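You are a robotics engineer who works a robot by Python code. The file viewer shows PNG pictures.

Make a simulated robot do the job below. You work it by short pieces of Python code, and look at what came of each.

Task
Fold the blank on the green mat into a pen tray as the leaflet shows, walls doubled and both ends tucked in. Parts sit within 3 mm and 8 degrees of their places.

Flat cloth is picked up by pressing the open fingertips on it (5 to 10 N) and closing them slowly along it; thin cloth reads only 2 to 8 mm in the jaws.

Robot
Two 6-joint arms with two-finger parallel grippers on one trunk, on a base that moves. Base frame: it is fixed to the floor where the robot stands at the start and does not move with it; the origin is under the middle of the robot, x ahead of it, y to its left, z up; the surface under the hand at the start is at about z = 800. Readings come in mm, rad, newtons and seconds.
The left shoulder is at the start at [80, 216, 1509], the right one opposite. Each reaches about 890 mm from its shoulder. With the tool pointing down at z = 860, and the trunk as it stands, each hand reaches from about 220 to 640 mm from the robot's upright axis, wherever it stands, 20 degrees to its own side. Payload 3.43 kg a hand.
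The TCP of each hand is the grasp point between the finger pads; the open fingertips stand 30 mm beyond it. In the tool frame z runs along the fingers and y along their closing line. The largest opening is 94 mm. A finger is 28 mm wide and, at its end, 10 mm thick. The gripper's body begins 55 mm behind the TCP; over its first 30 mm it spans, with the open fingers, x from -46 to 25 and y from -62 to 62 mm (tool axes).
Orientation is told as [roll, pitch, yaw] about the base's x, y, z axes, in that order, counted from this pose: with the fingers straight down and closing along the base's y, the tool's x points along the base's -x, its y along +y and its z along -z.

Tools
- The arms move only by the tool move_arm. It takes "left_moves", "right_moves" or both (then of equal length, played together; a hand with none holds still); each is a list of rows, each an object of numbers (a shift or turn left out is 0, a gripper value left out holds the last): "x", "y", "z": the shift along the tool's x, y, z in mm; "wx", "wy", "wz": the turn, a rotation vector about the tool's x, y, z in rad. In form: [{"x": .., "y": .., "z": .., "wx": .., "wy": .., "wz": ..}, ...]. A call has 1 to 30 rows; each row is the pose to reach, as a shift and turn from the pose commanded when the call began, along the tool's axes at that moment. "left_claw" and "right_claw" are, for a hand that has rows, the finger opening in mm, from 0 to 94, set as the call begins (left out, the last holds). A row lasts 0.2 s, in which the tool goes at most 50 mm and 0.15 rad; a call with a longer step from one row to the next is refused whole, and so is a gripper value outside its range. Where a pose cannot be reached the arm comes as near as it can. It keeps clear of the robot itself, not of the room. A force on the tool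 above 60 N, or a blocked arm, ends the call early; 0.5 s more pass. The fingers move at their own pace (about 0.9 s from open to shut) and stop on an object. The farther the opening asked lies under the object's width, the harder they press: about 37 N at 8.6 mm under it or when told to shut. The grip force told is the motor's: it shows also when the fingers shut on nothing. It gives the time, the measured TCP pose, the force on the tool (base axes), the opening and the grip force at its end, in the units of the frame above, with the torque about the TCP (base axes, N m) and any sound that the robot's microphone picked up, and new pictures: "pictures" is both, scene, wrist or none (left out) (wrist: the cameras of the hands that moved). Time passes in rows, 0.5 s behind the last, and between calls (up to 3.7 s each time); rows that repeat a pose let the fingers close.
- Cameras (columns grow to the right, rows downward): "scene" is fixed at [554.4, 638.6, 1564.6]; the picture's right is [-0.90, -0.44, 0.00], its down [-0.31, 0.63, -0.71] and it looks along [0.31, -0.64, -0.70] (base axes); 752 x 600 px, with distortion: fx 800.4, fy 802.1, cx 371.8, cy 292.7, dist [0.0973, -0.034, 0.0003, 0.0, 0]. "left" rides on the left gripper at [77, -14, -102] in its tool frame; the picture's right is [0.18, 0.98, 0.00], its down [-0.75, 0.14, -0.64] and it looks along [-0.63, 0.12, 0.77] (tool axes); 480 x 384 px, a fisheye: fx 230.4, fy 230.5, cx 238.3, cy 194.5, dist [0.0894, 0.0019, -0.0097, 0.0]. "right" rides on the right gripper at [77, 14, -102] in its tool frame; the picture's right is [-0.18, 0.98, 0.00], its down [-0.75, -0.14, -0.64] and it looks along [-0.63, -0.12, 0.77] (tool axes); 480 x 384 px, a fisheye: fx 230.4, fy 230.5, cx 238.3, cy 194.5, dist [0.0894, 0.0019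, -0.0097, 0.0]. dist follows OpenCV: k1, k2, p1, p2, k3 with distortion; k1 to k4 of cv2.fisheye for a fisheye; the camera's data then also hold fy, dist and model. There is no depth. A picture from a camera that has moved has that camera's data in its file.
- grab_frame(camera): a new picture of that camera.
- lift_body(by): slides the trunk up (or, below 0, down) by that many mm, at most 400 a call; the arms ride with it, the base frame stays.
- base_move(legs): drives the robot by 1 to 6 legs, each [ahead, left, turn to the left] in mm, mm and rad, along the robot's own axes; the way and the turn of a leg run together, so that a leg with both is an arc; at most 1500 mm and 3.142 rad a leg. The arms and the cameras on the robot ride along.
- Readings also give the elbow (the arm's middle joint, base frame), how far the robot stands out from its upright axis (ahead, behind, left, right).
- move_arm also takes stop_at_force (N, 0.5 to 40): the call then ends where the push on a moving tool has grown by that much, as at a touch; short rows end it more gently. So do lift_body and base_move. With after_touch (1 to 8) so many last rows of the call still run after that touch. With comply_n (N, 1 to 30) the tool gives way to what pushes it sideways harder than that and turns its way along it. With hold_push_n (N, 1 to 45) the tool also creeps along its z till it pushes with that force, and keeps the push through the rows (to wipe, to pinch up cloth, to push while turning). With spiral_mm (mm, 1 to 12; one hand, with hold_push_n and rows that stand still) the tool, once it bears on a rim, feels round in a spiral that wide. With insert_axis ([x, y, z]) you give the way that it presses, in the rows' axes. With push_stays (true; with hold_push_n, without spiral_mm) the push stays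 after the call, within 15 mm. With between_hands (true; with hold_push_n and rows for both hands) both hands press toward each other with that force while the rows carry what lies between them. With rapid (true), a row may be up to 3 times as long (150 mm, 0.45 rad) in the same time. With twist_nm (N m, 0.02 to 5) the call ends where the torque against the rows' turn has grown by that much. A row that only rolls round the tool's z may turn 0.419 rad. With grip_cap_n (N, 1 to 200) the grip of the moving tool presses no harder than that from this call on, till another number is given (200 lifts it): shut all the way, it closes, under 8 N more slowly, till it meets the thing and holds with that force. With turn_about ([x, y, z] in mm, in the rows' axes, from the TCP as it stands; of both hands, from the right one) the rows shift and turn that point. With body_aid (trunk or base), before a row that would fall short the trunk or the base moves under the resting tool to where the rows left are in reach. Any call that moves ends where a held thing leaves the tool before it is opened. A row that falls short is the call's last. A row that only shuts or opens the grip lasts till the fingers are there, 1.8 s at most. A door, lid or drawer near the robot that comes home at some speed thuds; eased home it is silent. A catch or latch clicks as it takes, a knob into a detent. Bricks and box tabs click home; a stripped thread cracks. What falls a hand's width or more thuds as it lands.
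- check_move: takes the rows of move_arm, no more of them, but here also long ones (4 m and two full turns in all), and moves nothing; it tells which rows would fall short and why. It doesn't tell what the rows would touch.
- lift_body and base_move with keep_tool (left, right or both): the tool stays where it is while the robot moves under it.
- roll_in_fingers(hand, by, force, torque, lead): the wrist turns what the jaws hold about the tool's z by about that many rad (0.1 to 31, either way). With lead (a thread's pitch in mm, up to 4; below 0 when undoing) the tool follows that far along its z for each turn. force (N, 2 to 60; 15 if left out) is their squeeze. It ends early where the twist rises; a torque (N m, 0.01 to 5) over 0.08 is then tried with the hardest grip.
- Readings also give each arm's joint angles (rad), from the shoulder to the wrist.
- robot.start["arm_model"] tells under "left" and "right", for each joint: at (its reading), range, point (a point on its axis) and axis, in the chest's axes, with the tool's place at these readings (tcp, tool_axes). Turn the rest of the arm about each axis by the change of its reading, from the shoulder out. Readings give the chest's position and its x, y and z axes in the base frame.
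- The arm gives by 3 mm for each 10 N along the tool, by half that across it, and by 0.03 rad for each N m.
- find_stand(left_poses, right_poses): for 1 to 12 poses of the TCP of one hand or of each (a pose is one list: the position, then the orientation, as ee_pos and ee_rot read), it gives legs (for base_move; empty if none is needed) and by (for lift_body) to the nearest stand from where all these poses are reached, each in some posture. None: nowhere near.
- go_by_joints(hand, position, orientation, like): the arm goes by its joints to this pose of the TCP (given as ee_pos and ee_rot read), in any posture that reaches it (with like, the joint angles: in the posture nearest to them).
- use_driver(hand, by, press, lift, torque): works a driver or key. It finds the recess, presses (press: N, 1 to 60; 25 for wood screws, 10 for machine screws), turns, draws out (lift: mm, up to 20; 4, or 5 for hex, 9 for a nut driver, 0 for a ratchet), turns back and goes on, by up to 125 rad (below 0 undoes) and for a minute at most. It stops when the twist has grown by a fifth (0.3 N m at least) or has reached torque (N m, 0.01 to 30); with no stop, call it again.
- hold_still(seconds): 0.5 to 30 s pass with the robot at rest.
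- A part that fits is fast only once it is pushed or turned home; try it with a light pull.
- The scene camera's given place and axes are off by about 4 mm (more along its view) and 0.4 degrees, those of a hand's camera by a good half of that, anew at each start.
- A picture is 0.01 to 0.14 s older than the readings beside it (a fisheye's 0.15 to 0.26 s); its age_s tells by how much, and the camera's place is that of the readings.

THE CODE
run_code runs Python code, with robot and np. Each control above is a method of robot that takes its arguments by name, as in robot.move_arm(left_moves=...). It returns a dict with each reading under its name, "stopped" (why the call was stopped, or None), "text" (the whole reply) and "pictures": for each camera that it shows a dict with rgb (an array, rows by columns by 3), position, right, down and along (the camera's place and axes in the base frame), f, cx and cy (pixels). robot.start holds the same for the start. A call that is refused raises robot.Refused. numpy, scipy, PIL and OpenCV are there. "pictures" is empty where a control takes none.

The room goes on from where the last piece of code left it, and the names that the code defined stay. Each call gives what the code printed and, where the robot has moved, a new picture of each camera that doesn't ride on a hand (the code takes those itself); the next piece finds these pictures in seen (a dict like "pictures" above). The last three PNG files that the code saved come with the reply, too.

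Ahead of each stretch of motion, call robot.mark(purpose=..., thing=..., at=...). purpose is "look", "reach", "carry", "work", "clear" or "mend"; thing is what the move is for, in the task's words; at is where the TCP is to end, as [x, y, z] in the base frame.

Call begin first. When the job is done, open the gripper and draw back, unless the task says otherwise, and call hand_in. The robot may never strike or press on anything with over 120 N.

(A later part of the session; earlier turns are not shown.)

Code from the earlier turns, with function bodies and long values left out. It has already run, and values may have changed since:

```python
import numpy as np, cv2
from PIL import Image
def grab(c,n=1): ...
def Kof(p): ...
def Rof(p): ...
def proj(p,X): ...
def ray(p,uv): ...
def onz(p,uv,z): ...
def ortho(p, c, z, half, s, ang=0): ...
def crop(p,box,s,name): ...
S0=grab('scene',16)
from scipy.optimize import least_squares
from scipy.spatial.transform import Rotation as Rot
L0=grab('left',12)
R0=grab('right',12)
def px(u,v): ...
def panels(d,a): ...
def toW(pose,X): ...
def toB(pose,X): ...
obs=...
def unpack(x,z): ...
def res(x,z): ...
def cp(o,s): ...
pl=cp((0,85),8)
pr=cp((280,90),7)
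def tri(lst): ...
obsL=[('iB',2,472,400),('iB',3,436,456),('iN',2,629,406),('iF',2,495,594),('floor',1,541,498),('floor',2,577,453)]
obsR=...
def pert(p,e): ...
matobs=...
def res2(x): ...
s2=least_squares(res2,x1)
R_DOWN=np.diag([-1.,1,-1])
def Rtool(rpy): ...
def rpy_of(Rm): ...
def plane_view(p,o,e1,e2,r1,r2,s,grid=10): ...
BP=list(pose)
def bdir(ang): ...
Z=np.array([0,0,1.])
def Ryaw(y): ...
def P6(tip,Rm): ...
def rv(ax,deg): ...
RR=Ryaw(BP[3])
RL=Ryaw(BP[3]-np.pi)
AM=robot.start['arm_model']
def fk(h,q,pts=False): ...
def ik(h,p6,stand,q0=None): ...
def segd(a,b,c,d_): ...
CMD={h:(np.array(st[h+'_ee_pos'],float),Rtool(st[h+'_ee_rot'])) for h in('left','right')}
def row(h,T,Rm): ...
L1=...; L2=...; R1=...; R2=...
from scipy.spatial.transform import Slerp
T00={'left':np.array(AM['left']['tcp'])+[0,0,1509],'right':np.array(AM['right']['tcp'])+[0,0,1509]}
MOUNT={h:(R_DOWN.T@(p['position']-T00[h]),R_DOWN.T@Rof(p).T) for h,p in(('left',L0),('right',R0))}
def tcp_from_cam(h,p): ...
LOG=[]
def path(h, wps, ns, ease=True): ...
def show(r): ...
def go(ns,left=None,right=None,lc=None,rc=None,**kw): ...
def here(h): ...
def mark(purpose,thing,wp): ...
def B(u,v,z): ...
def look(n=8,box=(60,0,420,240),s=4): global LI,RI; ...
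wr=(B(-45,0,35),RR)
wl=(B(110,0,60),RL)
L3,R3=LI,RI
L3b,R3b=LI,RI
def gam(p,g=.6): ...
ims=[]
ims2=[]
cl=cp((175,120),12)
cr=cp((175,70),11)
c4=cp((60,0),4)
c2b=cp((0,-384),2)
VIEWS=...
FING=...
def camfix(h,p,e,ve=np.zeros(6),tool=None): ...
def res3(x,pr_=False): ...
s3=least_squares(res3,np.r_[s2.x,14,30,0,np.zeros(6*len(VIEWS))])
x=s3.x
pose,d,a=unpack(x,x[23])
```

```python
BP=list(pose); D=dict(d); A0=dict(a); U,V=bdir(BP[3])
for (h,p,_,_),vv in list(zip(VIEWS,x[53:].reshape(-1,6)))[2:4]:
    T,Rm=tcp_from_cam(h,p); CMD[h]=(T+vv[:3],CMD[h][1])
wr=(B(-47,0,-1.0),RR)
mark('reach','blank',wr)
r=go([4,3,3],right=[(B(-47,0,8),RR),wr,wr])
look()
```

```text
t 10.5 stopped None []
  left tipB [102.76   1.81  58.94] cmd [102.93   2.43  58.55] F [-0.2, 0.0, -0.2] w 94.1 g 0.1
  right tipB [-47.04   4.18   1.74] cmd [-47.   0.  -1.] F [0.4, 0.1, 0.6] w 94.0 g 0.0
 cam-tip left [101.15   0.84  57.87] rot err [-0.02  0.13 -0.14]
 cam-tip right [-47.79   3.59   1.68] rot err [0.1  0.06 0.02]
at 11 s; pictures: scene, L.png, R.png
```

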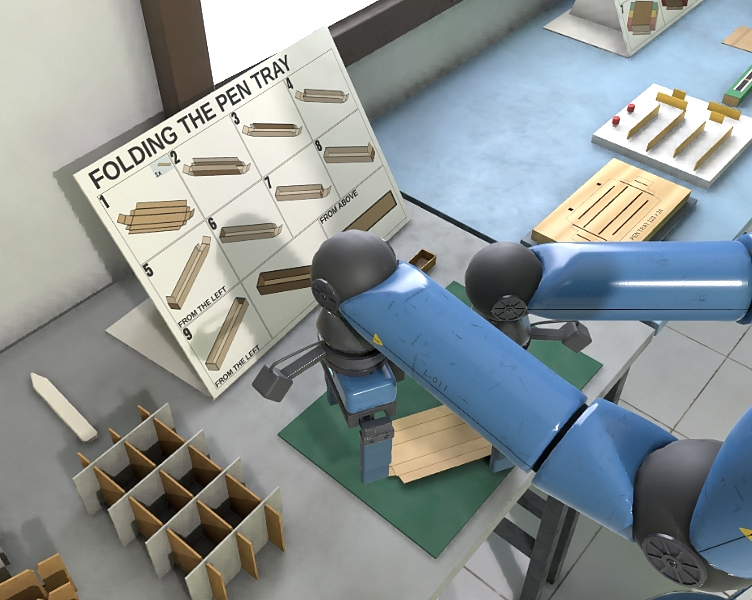

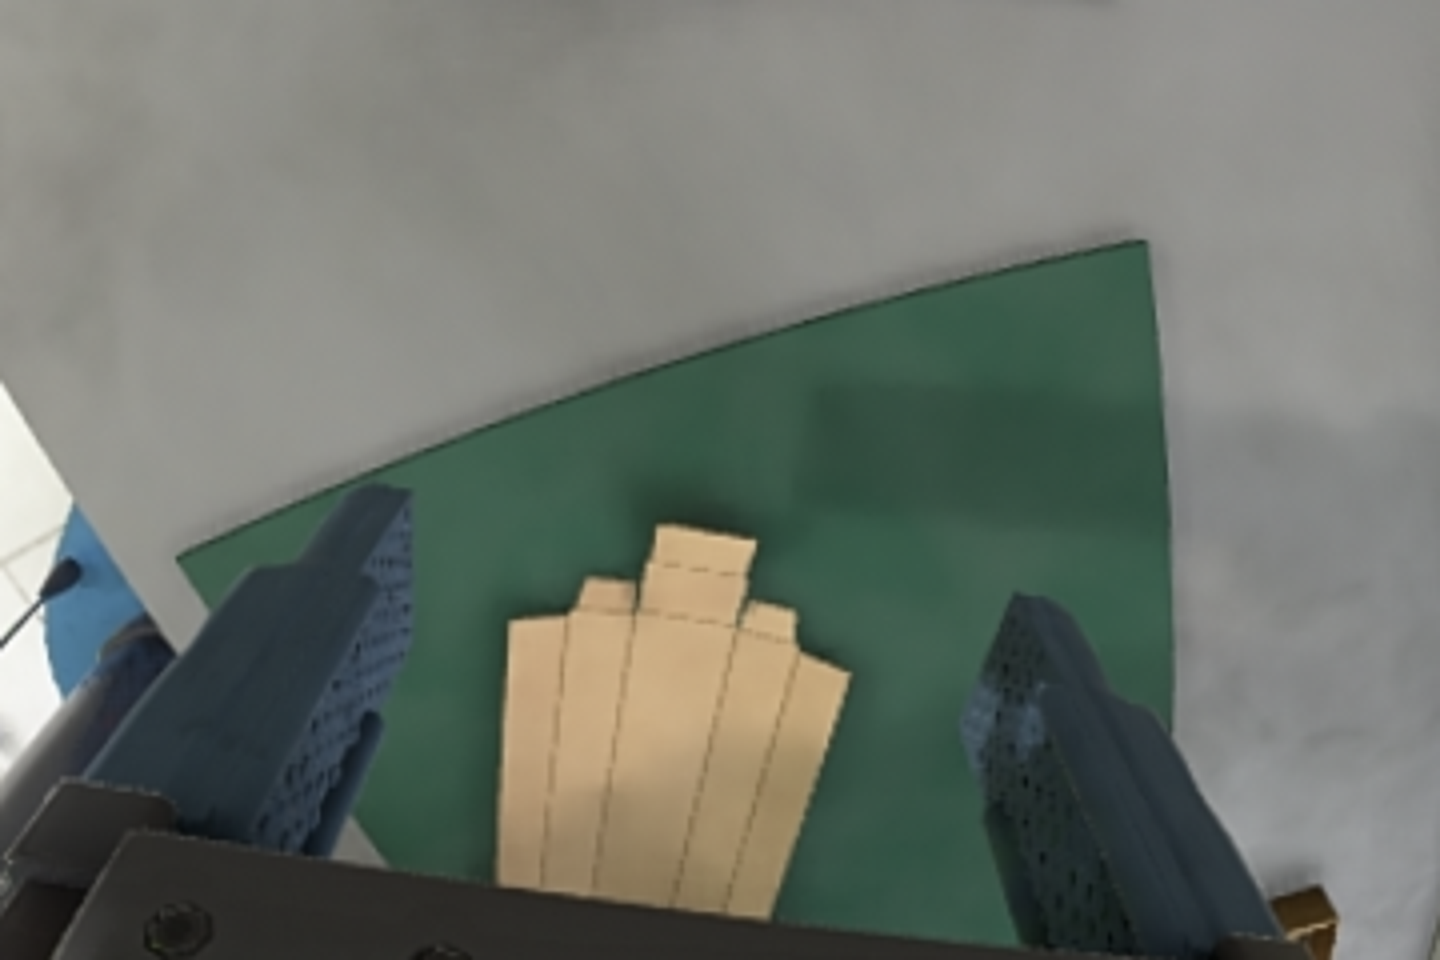

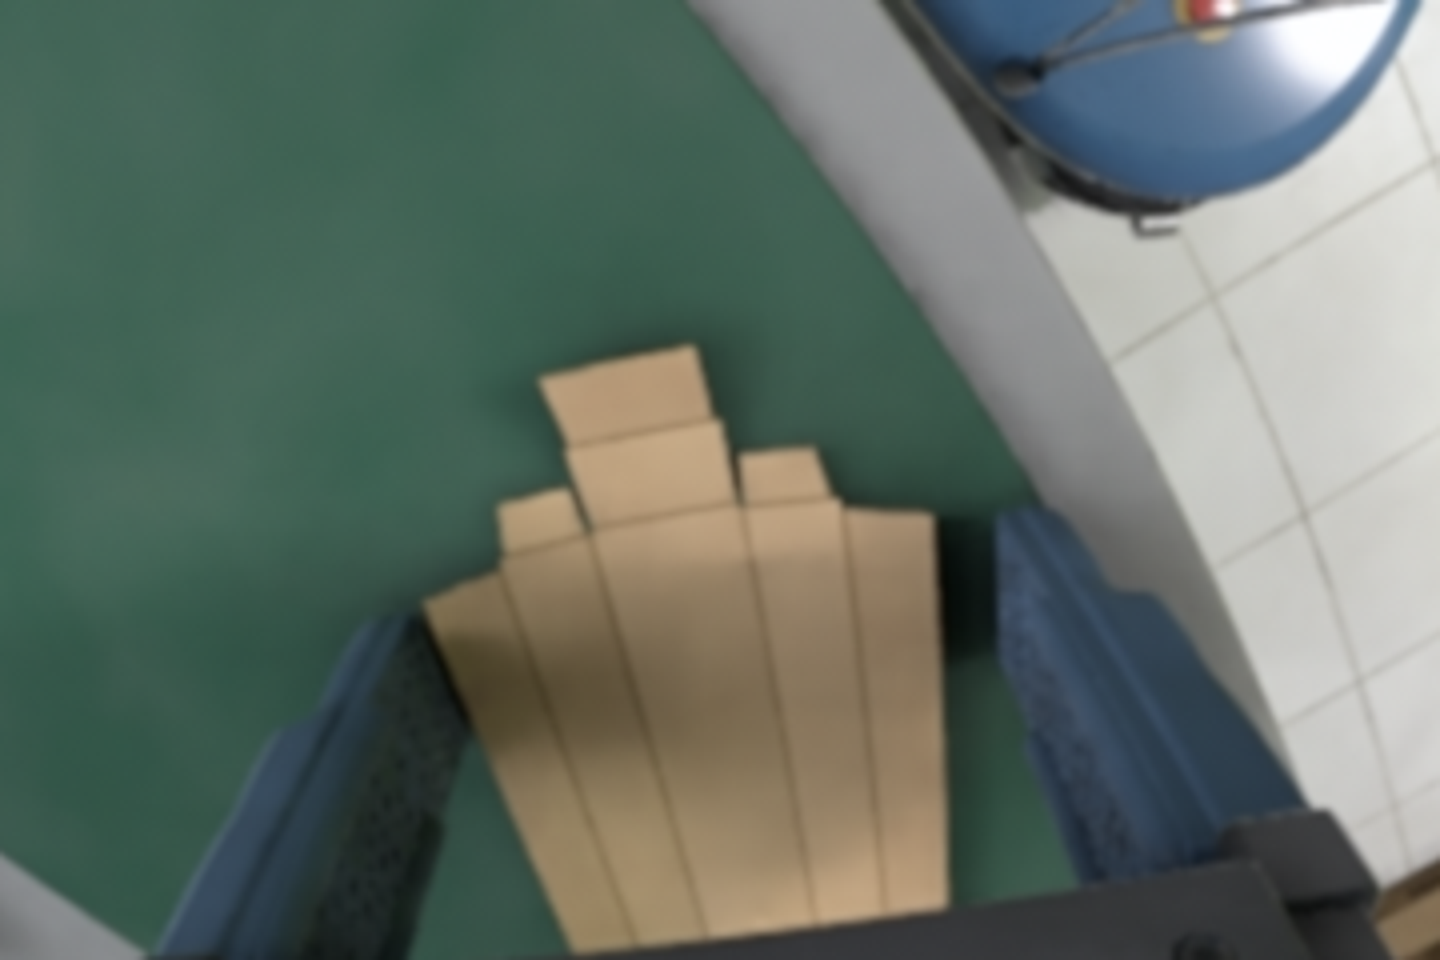

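```python
L4,R4=LI,RI
VIEWS=VIEWS[:2]+[
('left',L4,[(n,i,c4(u,v)) for n,i,u,v in [('iA',2,657,522),('iA',3,757,539),('wA',2,645,562),('wA',3,751,575),('floor',3,635,611),('floor',0,738,625),('wN',3,569,611),('wF',3,798,643),('iN',3,509,620),('iF',3,851,674),('eNA',2,586,578),('eNA',3,633,580),('eFA',3,750,600),('eFA',2,795,610),('mat',2,176,557),('mat',3,1148,240)]],.3),
('right',R4,[(n,i,c4(u,v)) for n,i,u,v in [('iB',3,538,378),('iB',2,697,344),('wB',3,565,451),('wB',2,722,419),('floor',1,590,532),('floor',2,742,503),('wF',2,498,558),('wN',2,841,497),('iF',2,422,603),('iN',2,936,512),('eFB',2,497,505),('eFB',3,568,487),('eNB',3,739,454),('eNB',2,815,446)]],.3)]
s3=least_squares(res3,np.r_[s2.x,14,30,0,np.zeros(6*len(VIEWS))]); x=s3.x; res3(x,True)
pose,d,a=unpack(x,x[23])
print(np.array(pose),np.degrees(pose[3]),{k:round(float(v),1) for k,v in d.items()},{k:round(float(np.degrees(v)),1) for k,v in a.items()},np.std(s3.fun))
print(x[24:42].reshape(3,6)*[1,1,1,57,57,57], x[50:53])
EM={'left':x[30:36].copy(),'right':x[36:42].copy()}; ES=x[24:30].copy()
for (h,p,_,_),vv in list(zip(VIEWS,x[53:].reshape(-1,6)))[2:4]:
    T,Rm=tcp_from_cam(h,p); print(h,toB(pose,T+vv[:3]+30*Rm[:,2]))
def fingers(T,Rm,w):
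    out=[]
    for s_ in(1,-1):
        for y in(w/2,w/2+10):
            out.append(T+np.array([[14,s_*y,10],[14,s_*y,30],[-14,s_*y,30],[-14,s_*y,10]])@Rm.T)
    return out
def overlay(q,polys,box,s,name,g=.8,cols=None):
    im=np.array(crop(gam(q,g),box,s,name))
    for k,P_ in enumerate(polys):
        pts=np.concatenate([np.linspace(P_[i],P_[(i+1)%len(P_)],12) for i in range(len(P_))])
        uv=(proj(q,pts)-box[:2]+.5)*s-.5
        cv2.polylines(im,[np.round(uv*16).astype(np.int32)],False,(255,0,0) if cols is None else cols[k],1,cv2.LINE_AA,4)
    Image.fromarray(im).save(name)
ve=x[53:].reshape(-1,6); pn=[toW(pose,v) for v in panels(d,a).values()]
overlay(camfix('left',L4,EM['left'],ve[2]),pn,(140,110,340,240),7,'L.png'); overlay(camfix('right',R4,EM['right'],ve[3]),pn,(130,70,330,240),7,'R.png')
```

```text
left 0.41 [ 0.01 -0.06 -0.1   0.02  0.05 -0.02]
right 0.28 [ 0.22  0.24 -0.01  0.01 -0.    0.01]
left 0.31 [-0.25  0.36  0.01 -0.    0.02 -0.  ]
right 0.24 [ 0.05 -0.62  0.02  0.    0.01 -0.02]
fing [ 0.14  0.13 -0.16 -0.12  0.14  0.1 ]
fing [-0.09  0.02  0.16 -0.01 -0.   -0.  ]
[716.16 122.91 804.3    0.82] 46.78043326304746 {'L': 134.2, 'W': 23.7, 'H': 15.5, 'Hi': 13.8, 'He': 15.7, 'Hei': 14.8, 'E': 8.4, 'g': 3.4, 'g2': 1.2, 'e0': 1.6, 'e1': 2.8} {'wN': 10.5, 'wF': 9.2, 'iN': 3.5, 'iF': 6.2, 'wA': 12.9, 'wB': 14.6, 'iA': 17.4, 'iB': 14.7, 'eNA': 3.9, 'eNB': 3.9, 'eFA': 3.9, 'eFB': 3.9} 0.8511154570477838
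[[-0.54  1.6   1.46 -0.2   0.03 -0.09]
 [-4.96  2.19  1.19 -0.1  -0.04 -0.03]
 [ 0.2   0.49 -0.01 -0.11  0.03 -0.01]] [13.58 29.87  0.82]
left [102.57   1.06  58.25]
right [-46.88   3.21   2.07]
at 11 s; pictures: L.png, R.png
```

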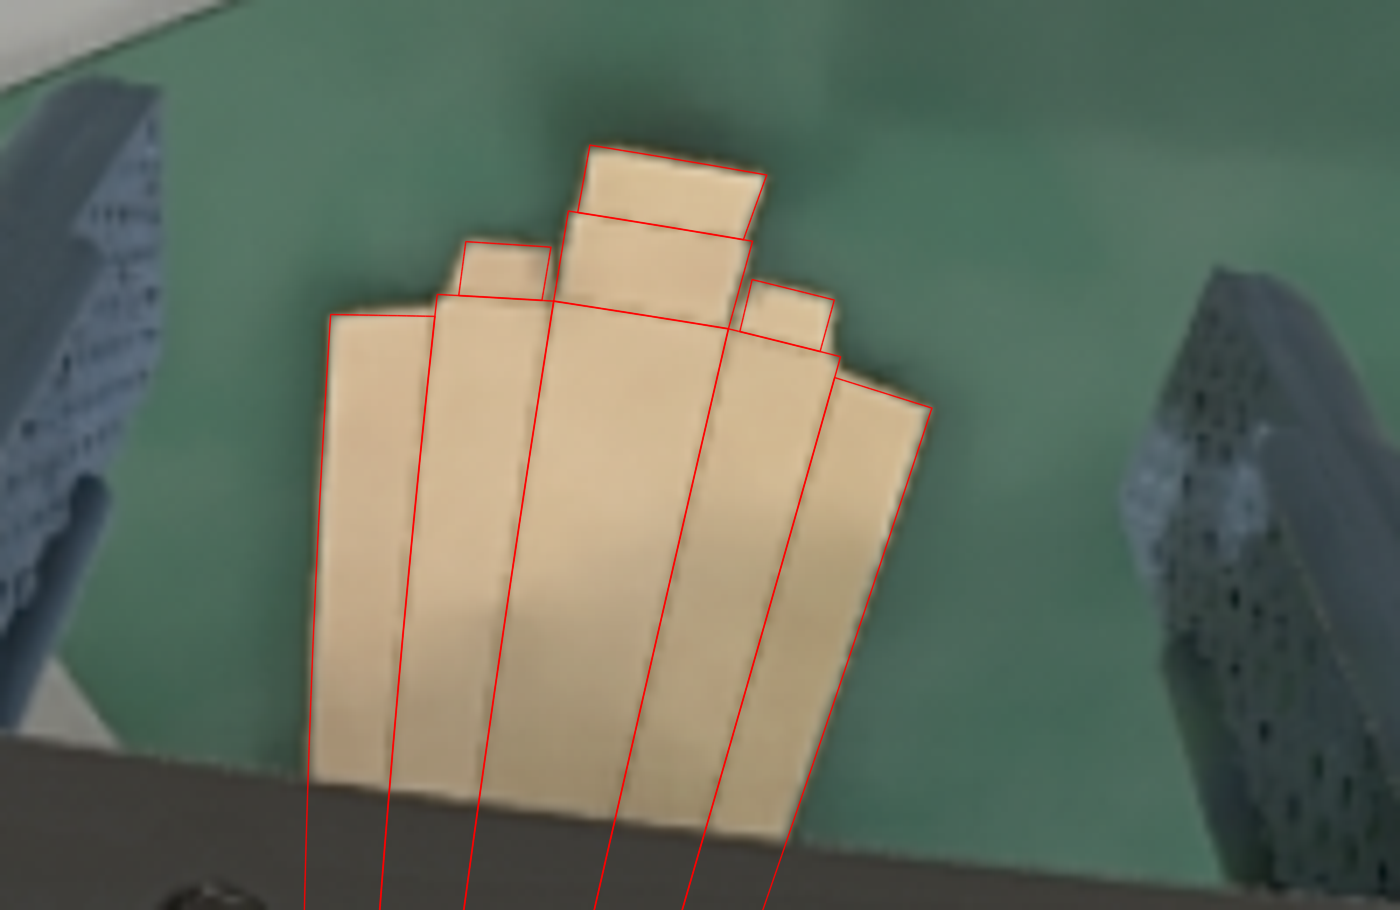

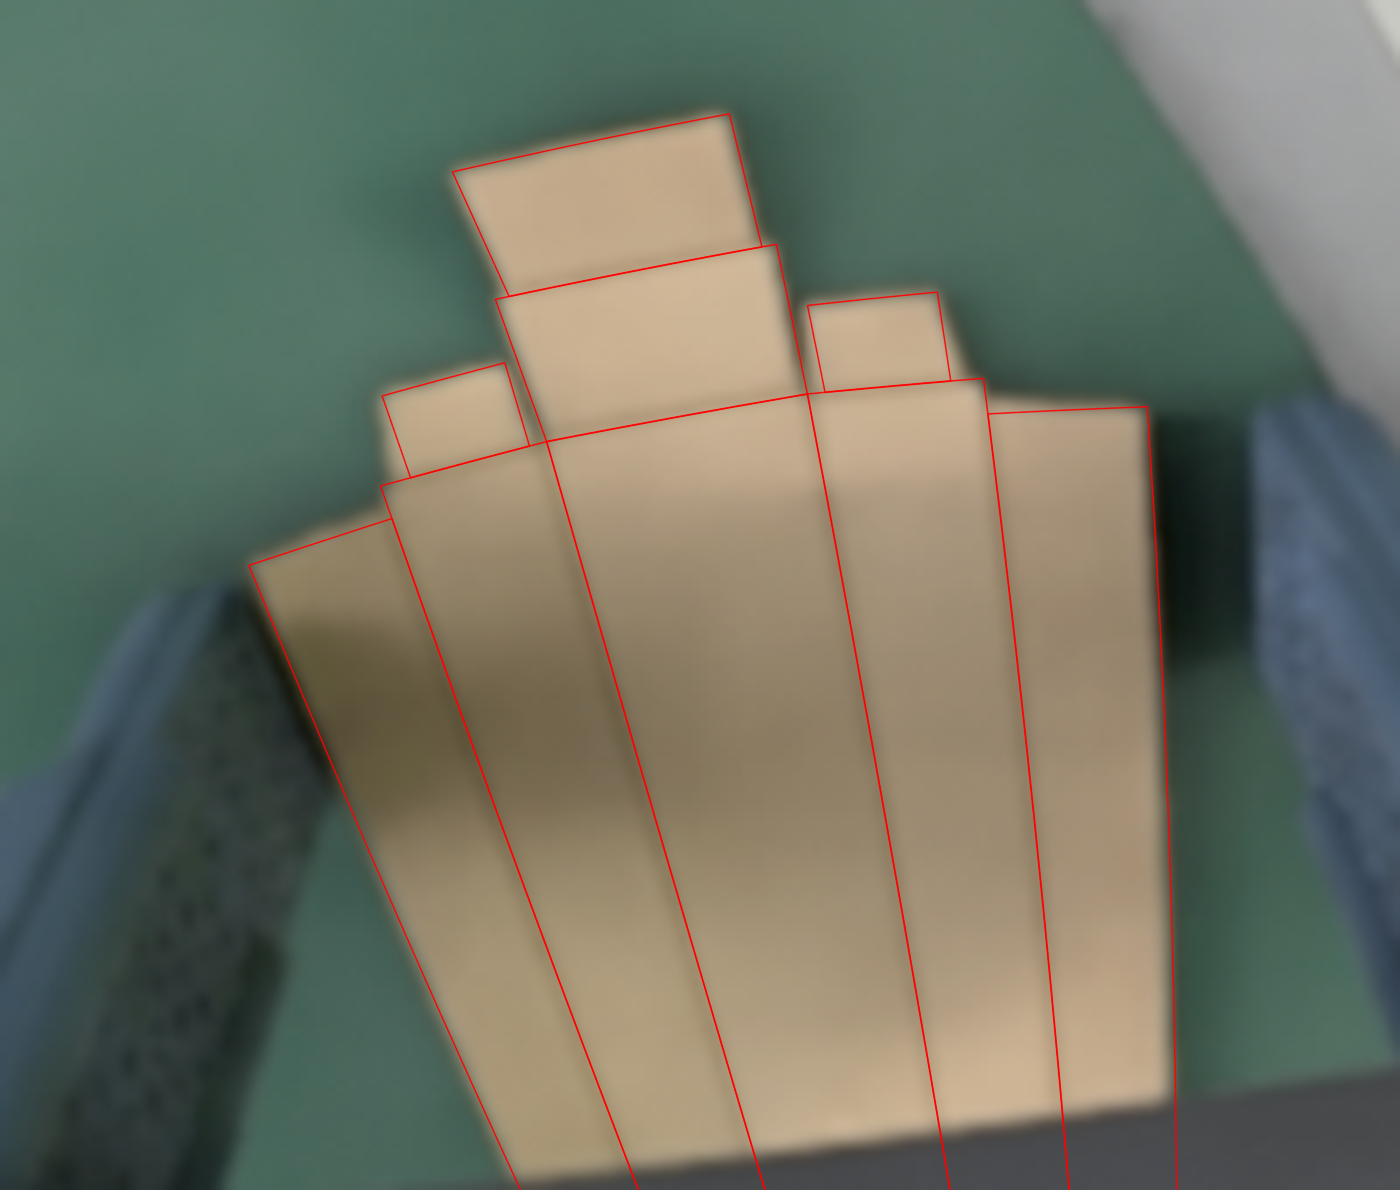

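```python
BP=list(pose); D=dict(d); A0=dict(a); U,V=bdir(BP[3])
for (h,p,_,_),vv in list(zip(VIEWS,x[53:].reshape(-1,6)))[2:4]:
    T,Rm=tcp_from_cam(h,p); CMD[h]=(T+vv[:3],CMD[h][1])
wr=(B(-47,0,-1.0),RR)
mark('reach','blank',wr)
r=go([2,3],right=[wr,wr],rc=85,grip_cap_n=6)
look()
```

```text
t 12.1 stopped None []
  left tipB [104.09   1.61  59.3 ] cmd [102.5    1.07  58.25] F [0.1, -0.5, -0.1] w 94.1 g 0.1
  right tipB [-46.55  -0.22   0.3 ] cmd [-47.  -0.  -1.] F [-0.6, 0.1, 0.6] w 83.6 g 0.1
 cam-tip left [102.48   0.78  58.24] rot err [-0.02  0.13 -0.15]
 cam-tip right [-46.45   1.05  -1.14] rot err [-0.02  0.1   0.02]
at 12 s; pictures: scene, L.png, R.png
```

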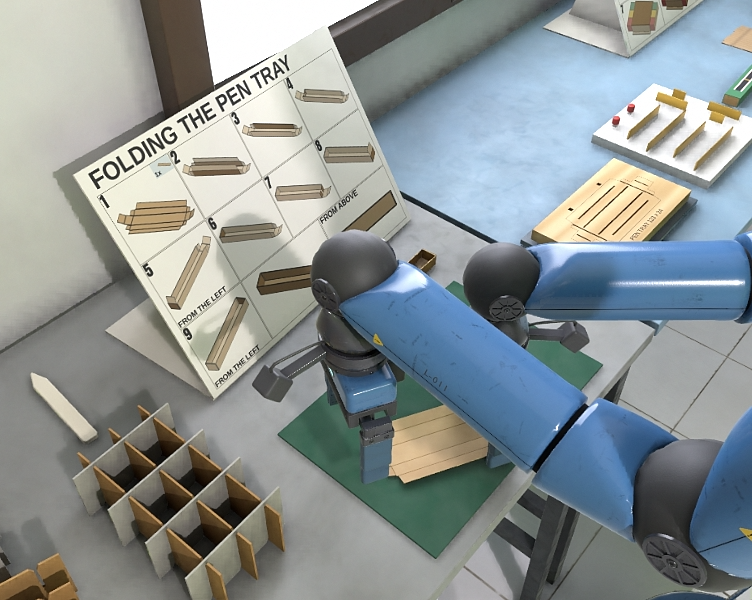

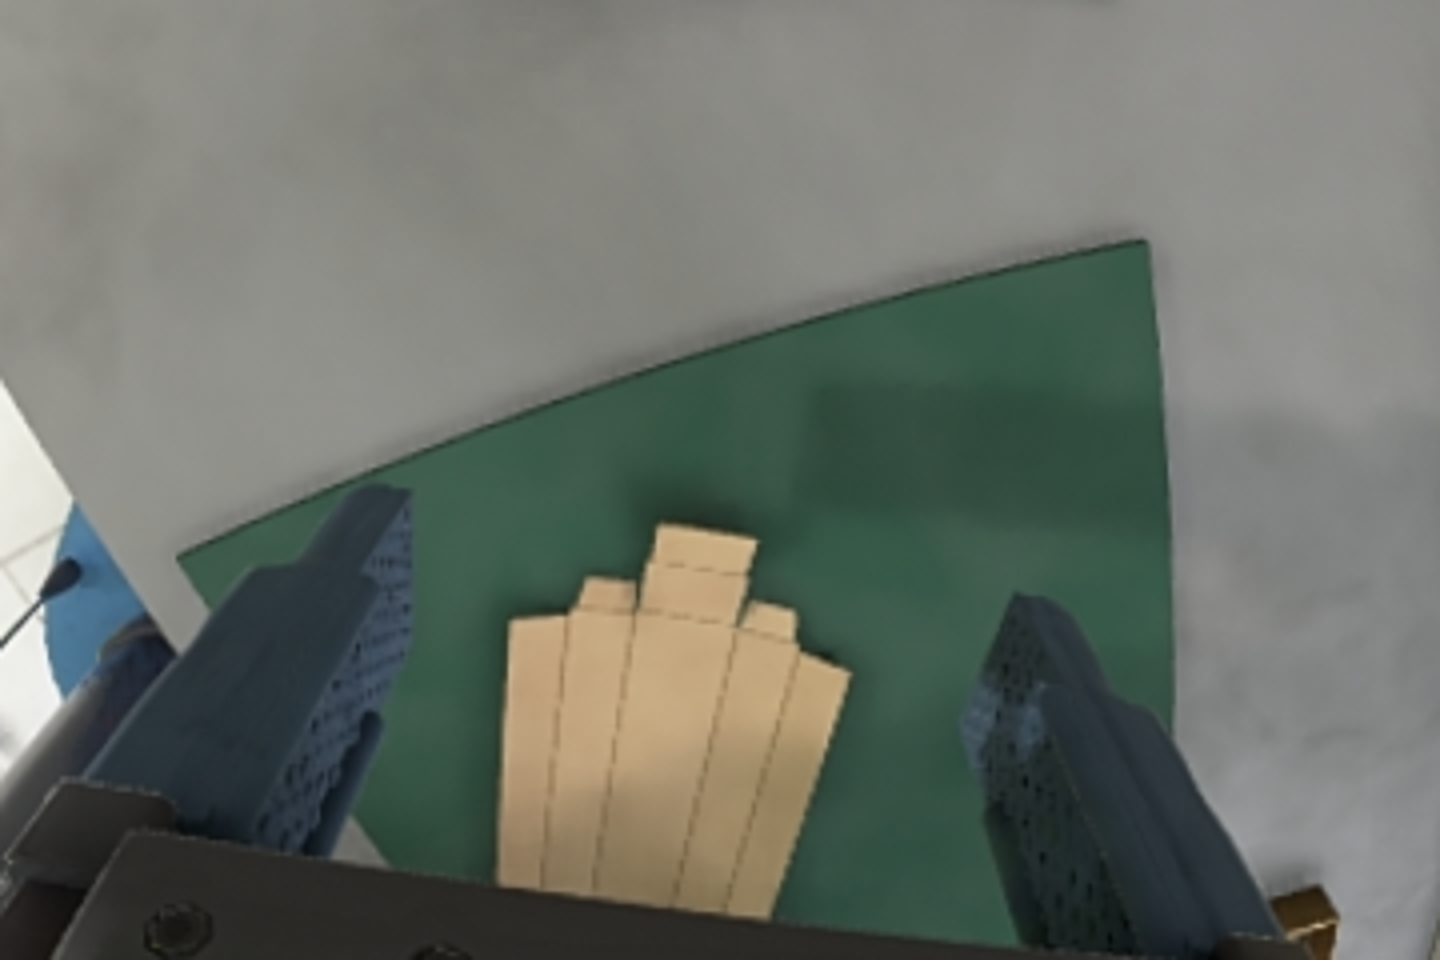

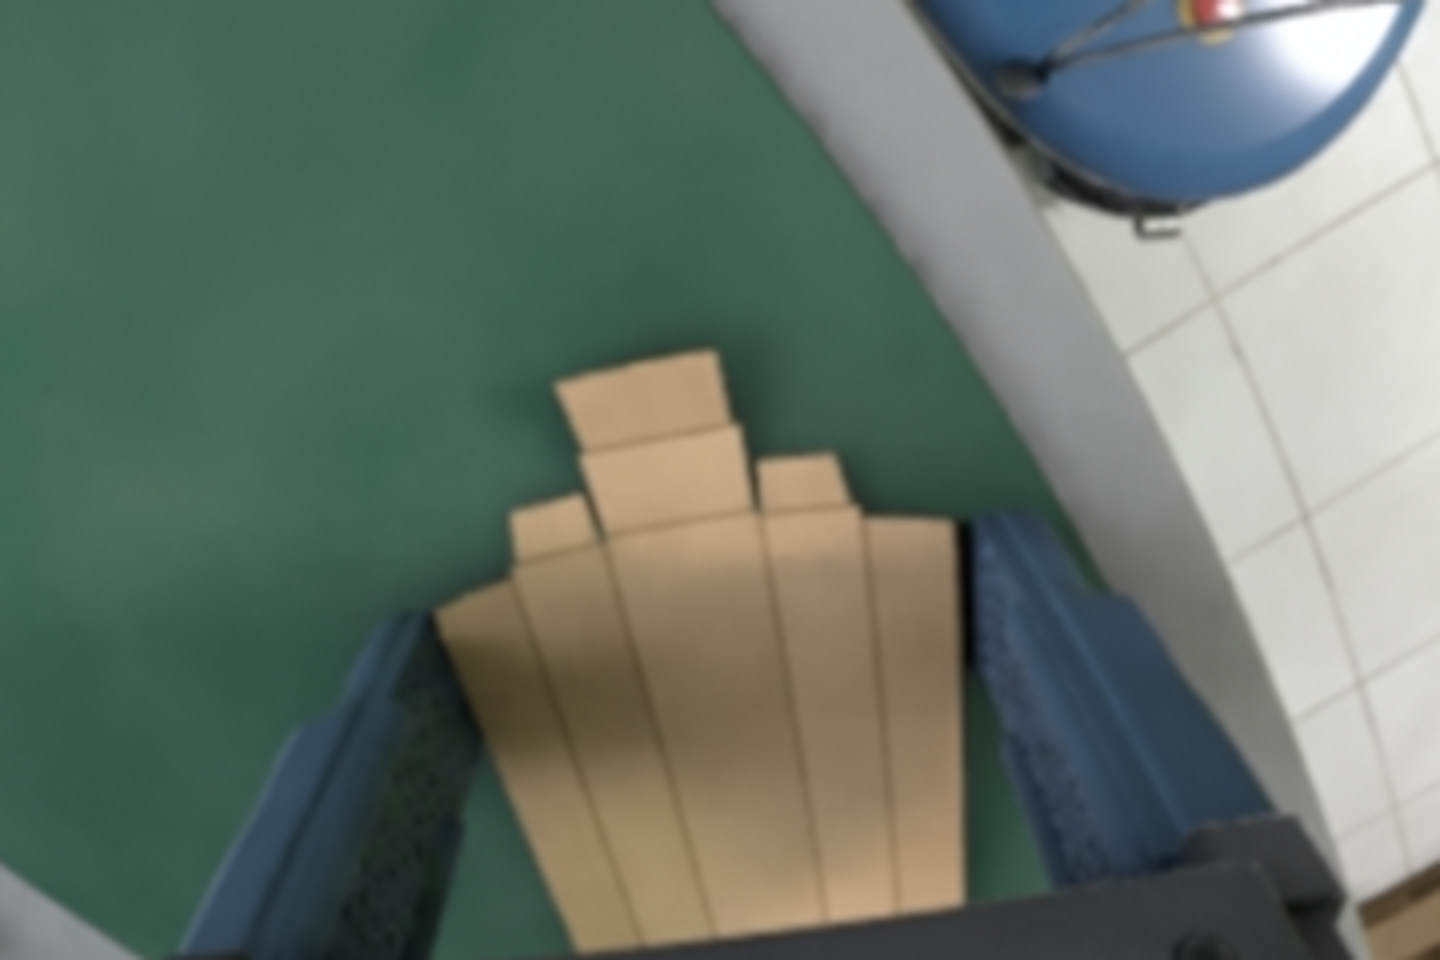

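```python
wr=(B(-47,0,5.0),RR)
mark('work','long walls of the blank',wr)
r=go([3,5,2],right=[here('right'),wr,wr],rc=72,grip_cap_n=6)
look()
```

```text
t: 13.9
left_ee_pos: [786.3, 199.8, 893.6]
left_ee_rot: [0.0, 0.003, -2.324]
left_wrist_force: [0.7, -0.3, -0.4]
left_wrist_torque: [0.02, 0.03, 0.02]
left_grip_width: 94.1
left_grasp_force: 0.1
left_joint angles: [-0.065, 0.243, 0.0, 1.513, -0.002, -1.756, -2.058]
left_elbow: [478.8, 282.8, 1076.0]
right_ee_pos: [685.0, 89.9, 835.5]
right_ee_rot: [0.0, 0.005, 0.813]
right_wrist_force: [0.9, 0.2, 0.8]
right_wrist_torque: [0.02, -0.03, 0.0]
right_grip_width: 69.7
right_grasp_force: 0.0
right_joint angles: [-0.648, 0.291, 0.0, 1.269, -0.002, -1.562, -0.37]
right_elbow: [399.3, -49.0, 1081.8]
right joints allow a turn about the tool's z of: [3.316, -2.618]
trunk travel left (down, up): [-750.0, 90.0]
robot x, y, heading: [238.9, 123.7, -0.201]
stands out: [582.0, 369.0, 377.0, 383.0]
chest position: [239.4, 121.7, 1419.4]
chest axes: [[0.9792, -0.2027, -0.0003], [0.2027, 0.9792, -0.0001], [0.0003, 0.0, 1.0]]
stopped in row 7 (right hand): the held thing left the tool; the commanded pose is now the measured one
t 13.9 stopped stopped in row 7 (right hand): the held thing left the tool; the commanded pose is now the measured one []
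  left tipB [104.16   1.54  59.3 ] cmd [102.5    1.07  58.25] F [0.7, -0.3, -0.4] w 94.1 g 0.1
  right tipB [-45.54   0.1    1.21] cmd [-47.  -0.   5.] F [0.9, 0.2, 0.8] w 69.7 g 0.0
 cam-tip left [102.53   0.57  58.24] rot err [-0.02  0.12 -0.14]
 cam-tip right [-45.58  -0.36   2.68] rot err [-0.05  0.16  0.09]
at 14 s; pictures: scene, L.png, R.png
```

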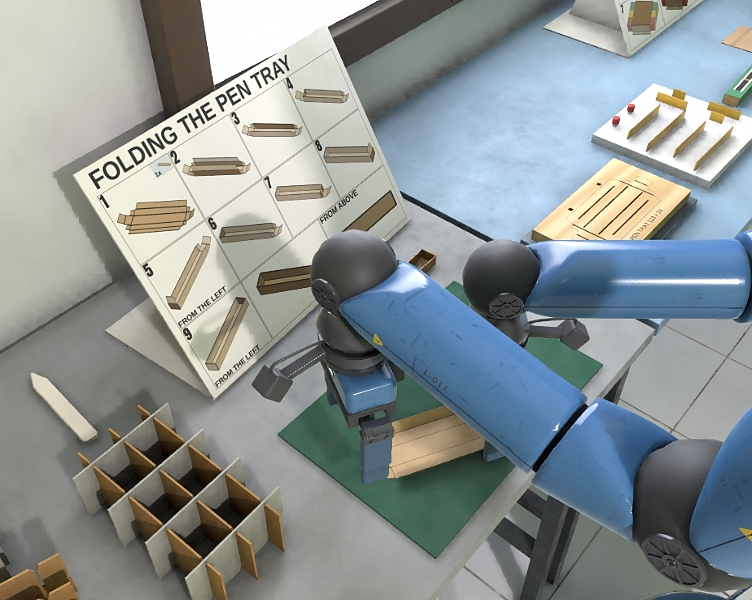

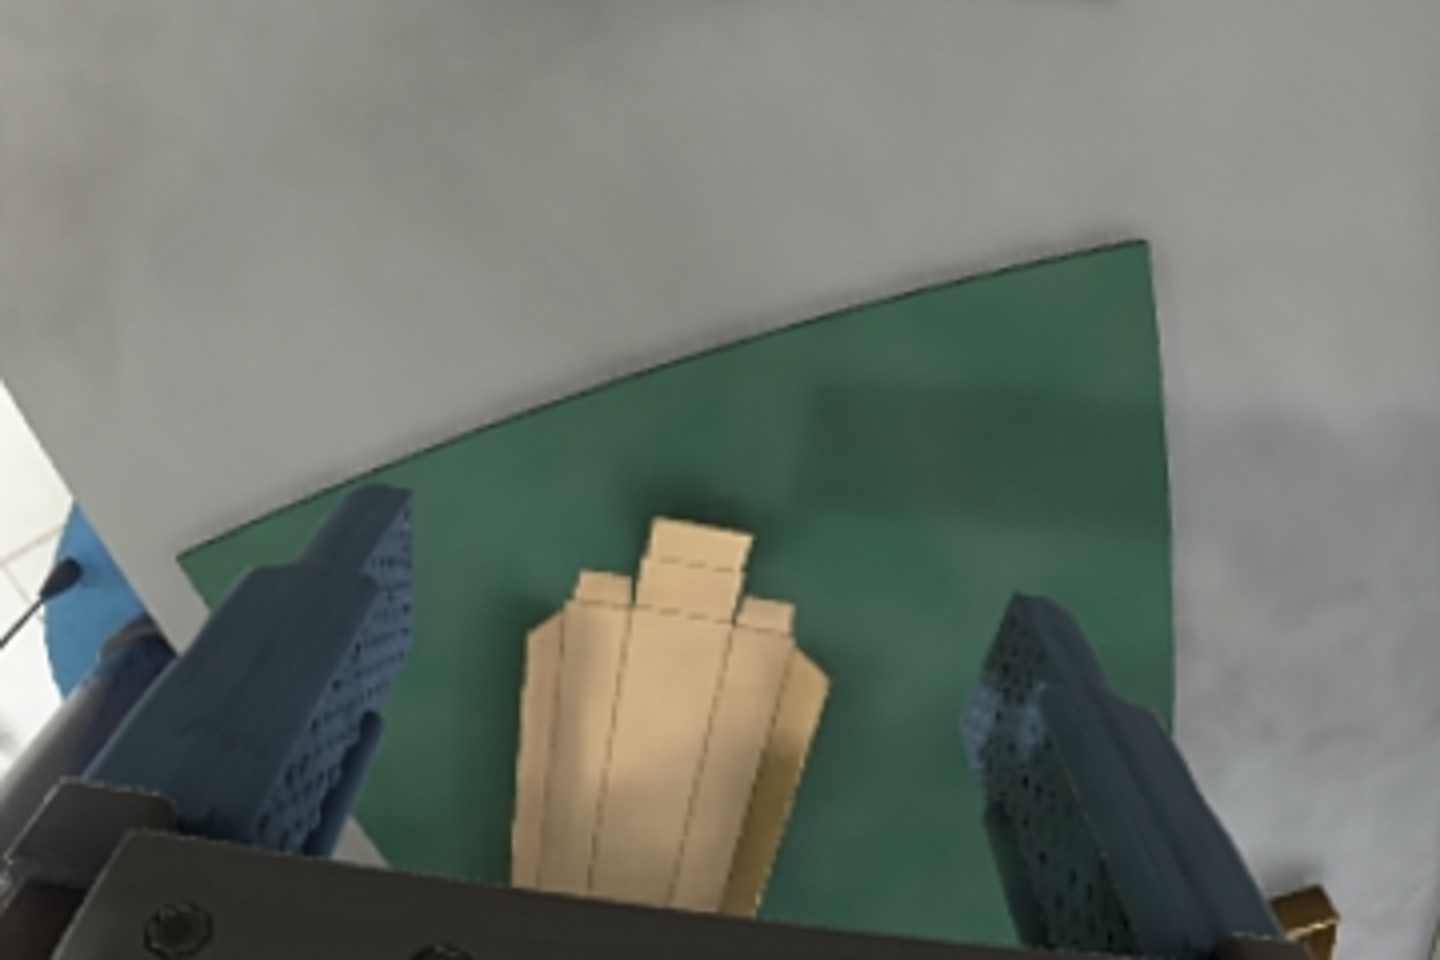

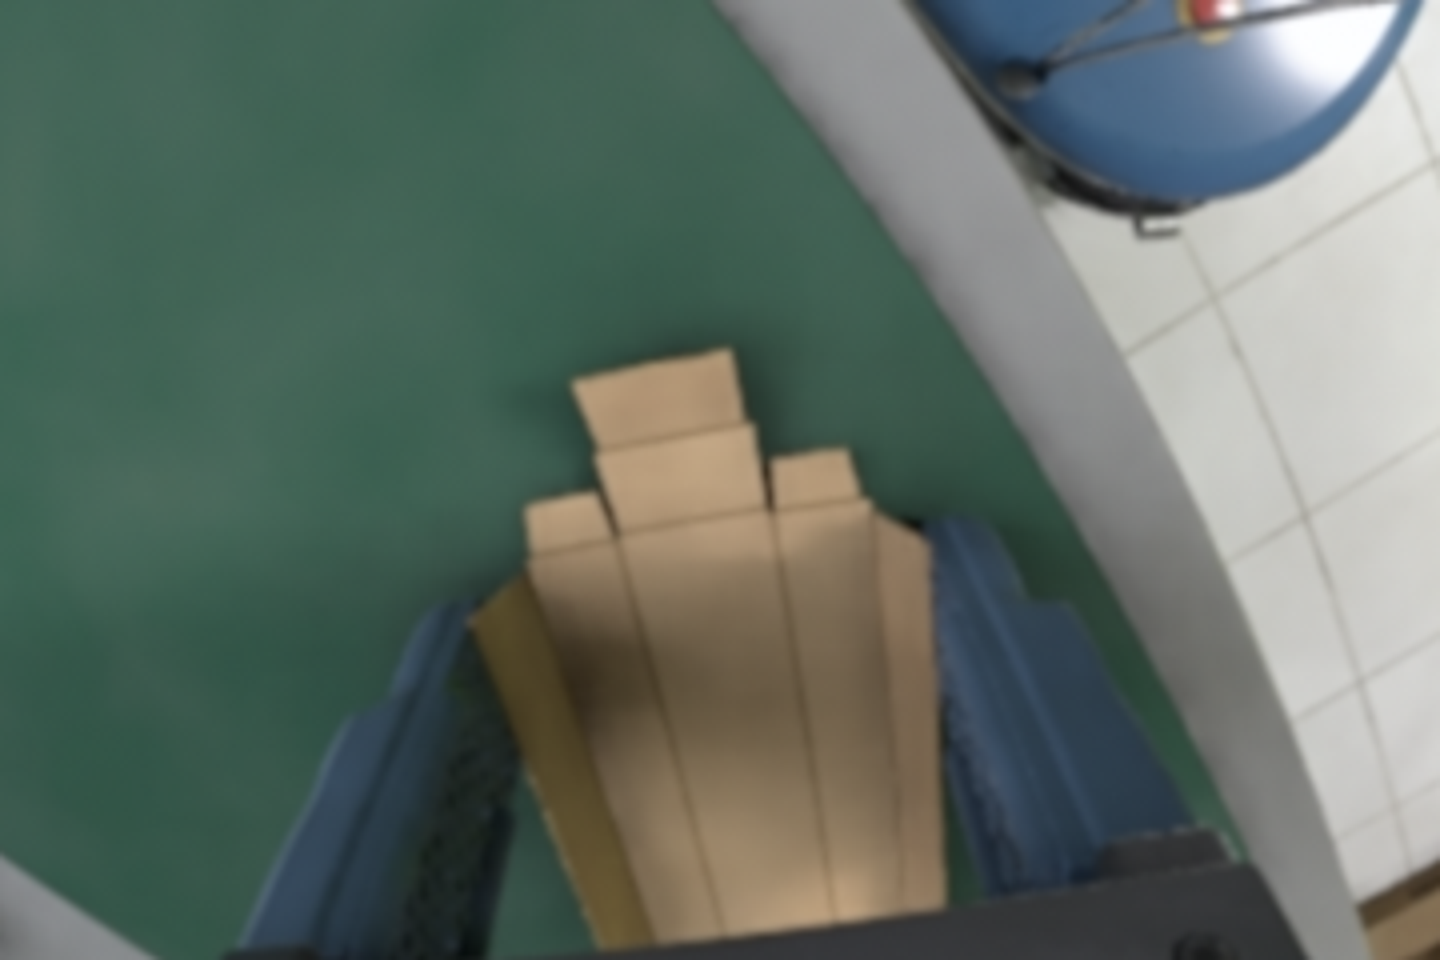

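```python
ANG=dict(A0); TP=list(BP)
def fit(ol,orr,free,upd=True,sg=.35,prior=30,zfree=False,vs=.6):
    global ANG,TP,VE,QL,QR
    def un(x):
        a=dict(ANG)
        for k,v in zip(free,x[16:]): a[k]=v
        return [x[0],x[1],x[2],x[3]],a,x[4:16].reshape(2,6)
    x0=np.r_[TP[0],TP[1],BP[2],TP[3],np.zeros(12),[ANG[k] for k in free]]
    def f(x,pr_=False):
        pose,a,ve=un(x); pn=panels(D,a); r=[]
        for h,p,ob,vv in(('left',LI,ol,ve[0]),('right',RI,orr,ve[1])):
            q=camfix(h,p,EM[h],vv)
            for n,i,uv in ob:
                if isinstance(i,tuple):
                    c=proj(q,toW(pose,np.linspace(pn[n][i[0]],pn[n][i[1]],30))); k=min(np.argmin(np.linalg.norm(c-uv,axis=1)),28); t=c[k+1]-c[k]; t/=np.linalg.norm(t)
                    e=np.array([(np.array(uv)-c[k])@[-t[1],t[0]]])
                else: e=proj(q,toW(pose,pn[n][i]))-uv
                if pr_ and np.abs(e).max()>1: print('   off',h,n,i,e)
                r.append(e/sg)
            r+=[vv[:3]/vs,vv[3:]/.001]
        r+=[(x[16:]-x0[16:])/np.radians(prior),[(x[2]-BP[2])/(10 if zfree else .05)],(x[:2]-x0[:2])/20,[(x[3]-x0[3])/.3]]
        return np.concatenate(r)
    s=least_squares(f,x0,loss='soft_l1',f_scale=2); f(s.x,True); pose,a,ve=un(s.x); sd=np.sqrt(np.diag(np.linalg.pinv(s.jac.T@s.jac)))
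    print('tray',np.array(pose[:3]),'inB',toB(BP,pose[:3]),'yaw',round(np.degrees(pose[3]),2),{k:(round(float(np.degrees(a[k])),1),round(float(np.degrees(e)),1)) for k,e in zip(free,sd[16:])})
    out={}
    for h,p,vv in(('left',LI,ve[0]),('right',RI,ve[1])):
        T,Rm=tcp_from_cam(h,p); out[h]=T+vv[:3]; print(' ',h,'tip in tray',toB(pose,T+vv[:3]+30*Rm[:,2]),'cmd',toB(pose,here(h)[0]),'dv',vv[:3])
    if upd: ANG=a; TP=pose; VE=ve; QL=camfix('left',LI,EM['left'],ve[0]); QR=camfix('right',RI,EM['right'],ve[1])
    return out
def O(lst,c=None): return [(n,i,(c or c4)(u,v)) for n,i,u,v in lst]
def ov(bl=(140,100,340,240),br=(140,70,340,240),s=7,keys=None):
    pn=[toW(TP,v) for k,v in panels(D,ANG).items() if keys is None or k in keys]
    overlay(QL,pn,bl,s,'L.png'); overlay(QR,pn,br,s,'R.png')
ANG['iN']=ANG['iF']=.9
out=fit(O([('iA',2,653,517),('iA',3,753,535),('floor',3,631,606),('floor',0,734,622),('wN',3,565,600),('wF',3,793,635),('iN',3,527,634),('iF',3,830,681),('floor',(2,3),590,888),('floor',(0,1),670,898)]),
O([('iB',3,571,380),('iB',2,732,348),('floor',1,618,537),('floor',2,772,510),('wF',2,525,557),('wN',2,871,498),('iF',2,470,620),('iN',2,932,543),('floor',(2,3),832,915),('floor',(0,1),723,930)]),['wN','wF','iN','iF'])
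```

```text
tray [716.97 124.68 804.3 ] inB [1.85 0.62 0.01] yaw 46.53 {'wN': (4.9, 1.4), 'wF': (4.3, 1.4), 'iN': (55.4, 1.9), 'iF': (51.5, 1.9)}
  left tip in tray [101.4    0.15  58.19] cmd [100.65   0.89  58.24] dv [ 0.66  0.35 -0.05]
  right tip in tray [-48.13  -0.96   1.38] cmd [-48.84  -0.84   4.99] dv [-0.66 -0.35 -1.29]
at 14 s; pictures: none, as the robot has not moved
```

```python
CMD['right']=(out['right']+[0,0,.4],CMD['right'][1])
def rel(h,du=0,dv=0,dz=0,Rm=None): 
    t,R_=here(h); return (t+du*U+dv*V+dz*Z,R_ if Rm is None else Rm)
wr=rel('right',dv=.5,dz=8)
mark('work','long walls of the blank',wr)
r=go([2,5],right=[wr,wr],rc=48,grip_cap_n=4)
look()
```

```text
t 15.8 stopped None []
  left tipB [104.01   1.54  59.3 ] cmd [102.5    1.07  58.25] F [0.2, -0.5, 0.0] w 94.1 g 0.0
  right tipB [-46.07   1.25   9.81] cmd [-46.2    0.35   9.79] F [-0.1, -0.2, 1.2] w 48.2 g 0.0
 cam-tip left [102.41   0.72  58.24] rot err [-0.02  0.13 -0.14]
 cam-tip right [-45.93   2.06  10.18] rot err [-0.03  0.17  0.05]
at 16 s; pictures: scene, L.png, R.png
```

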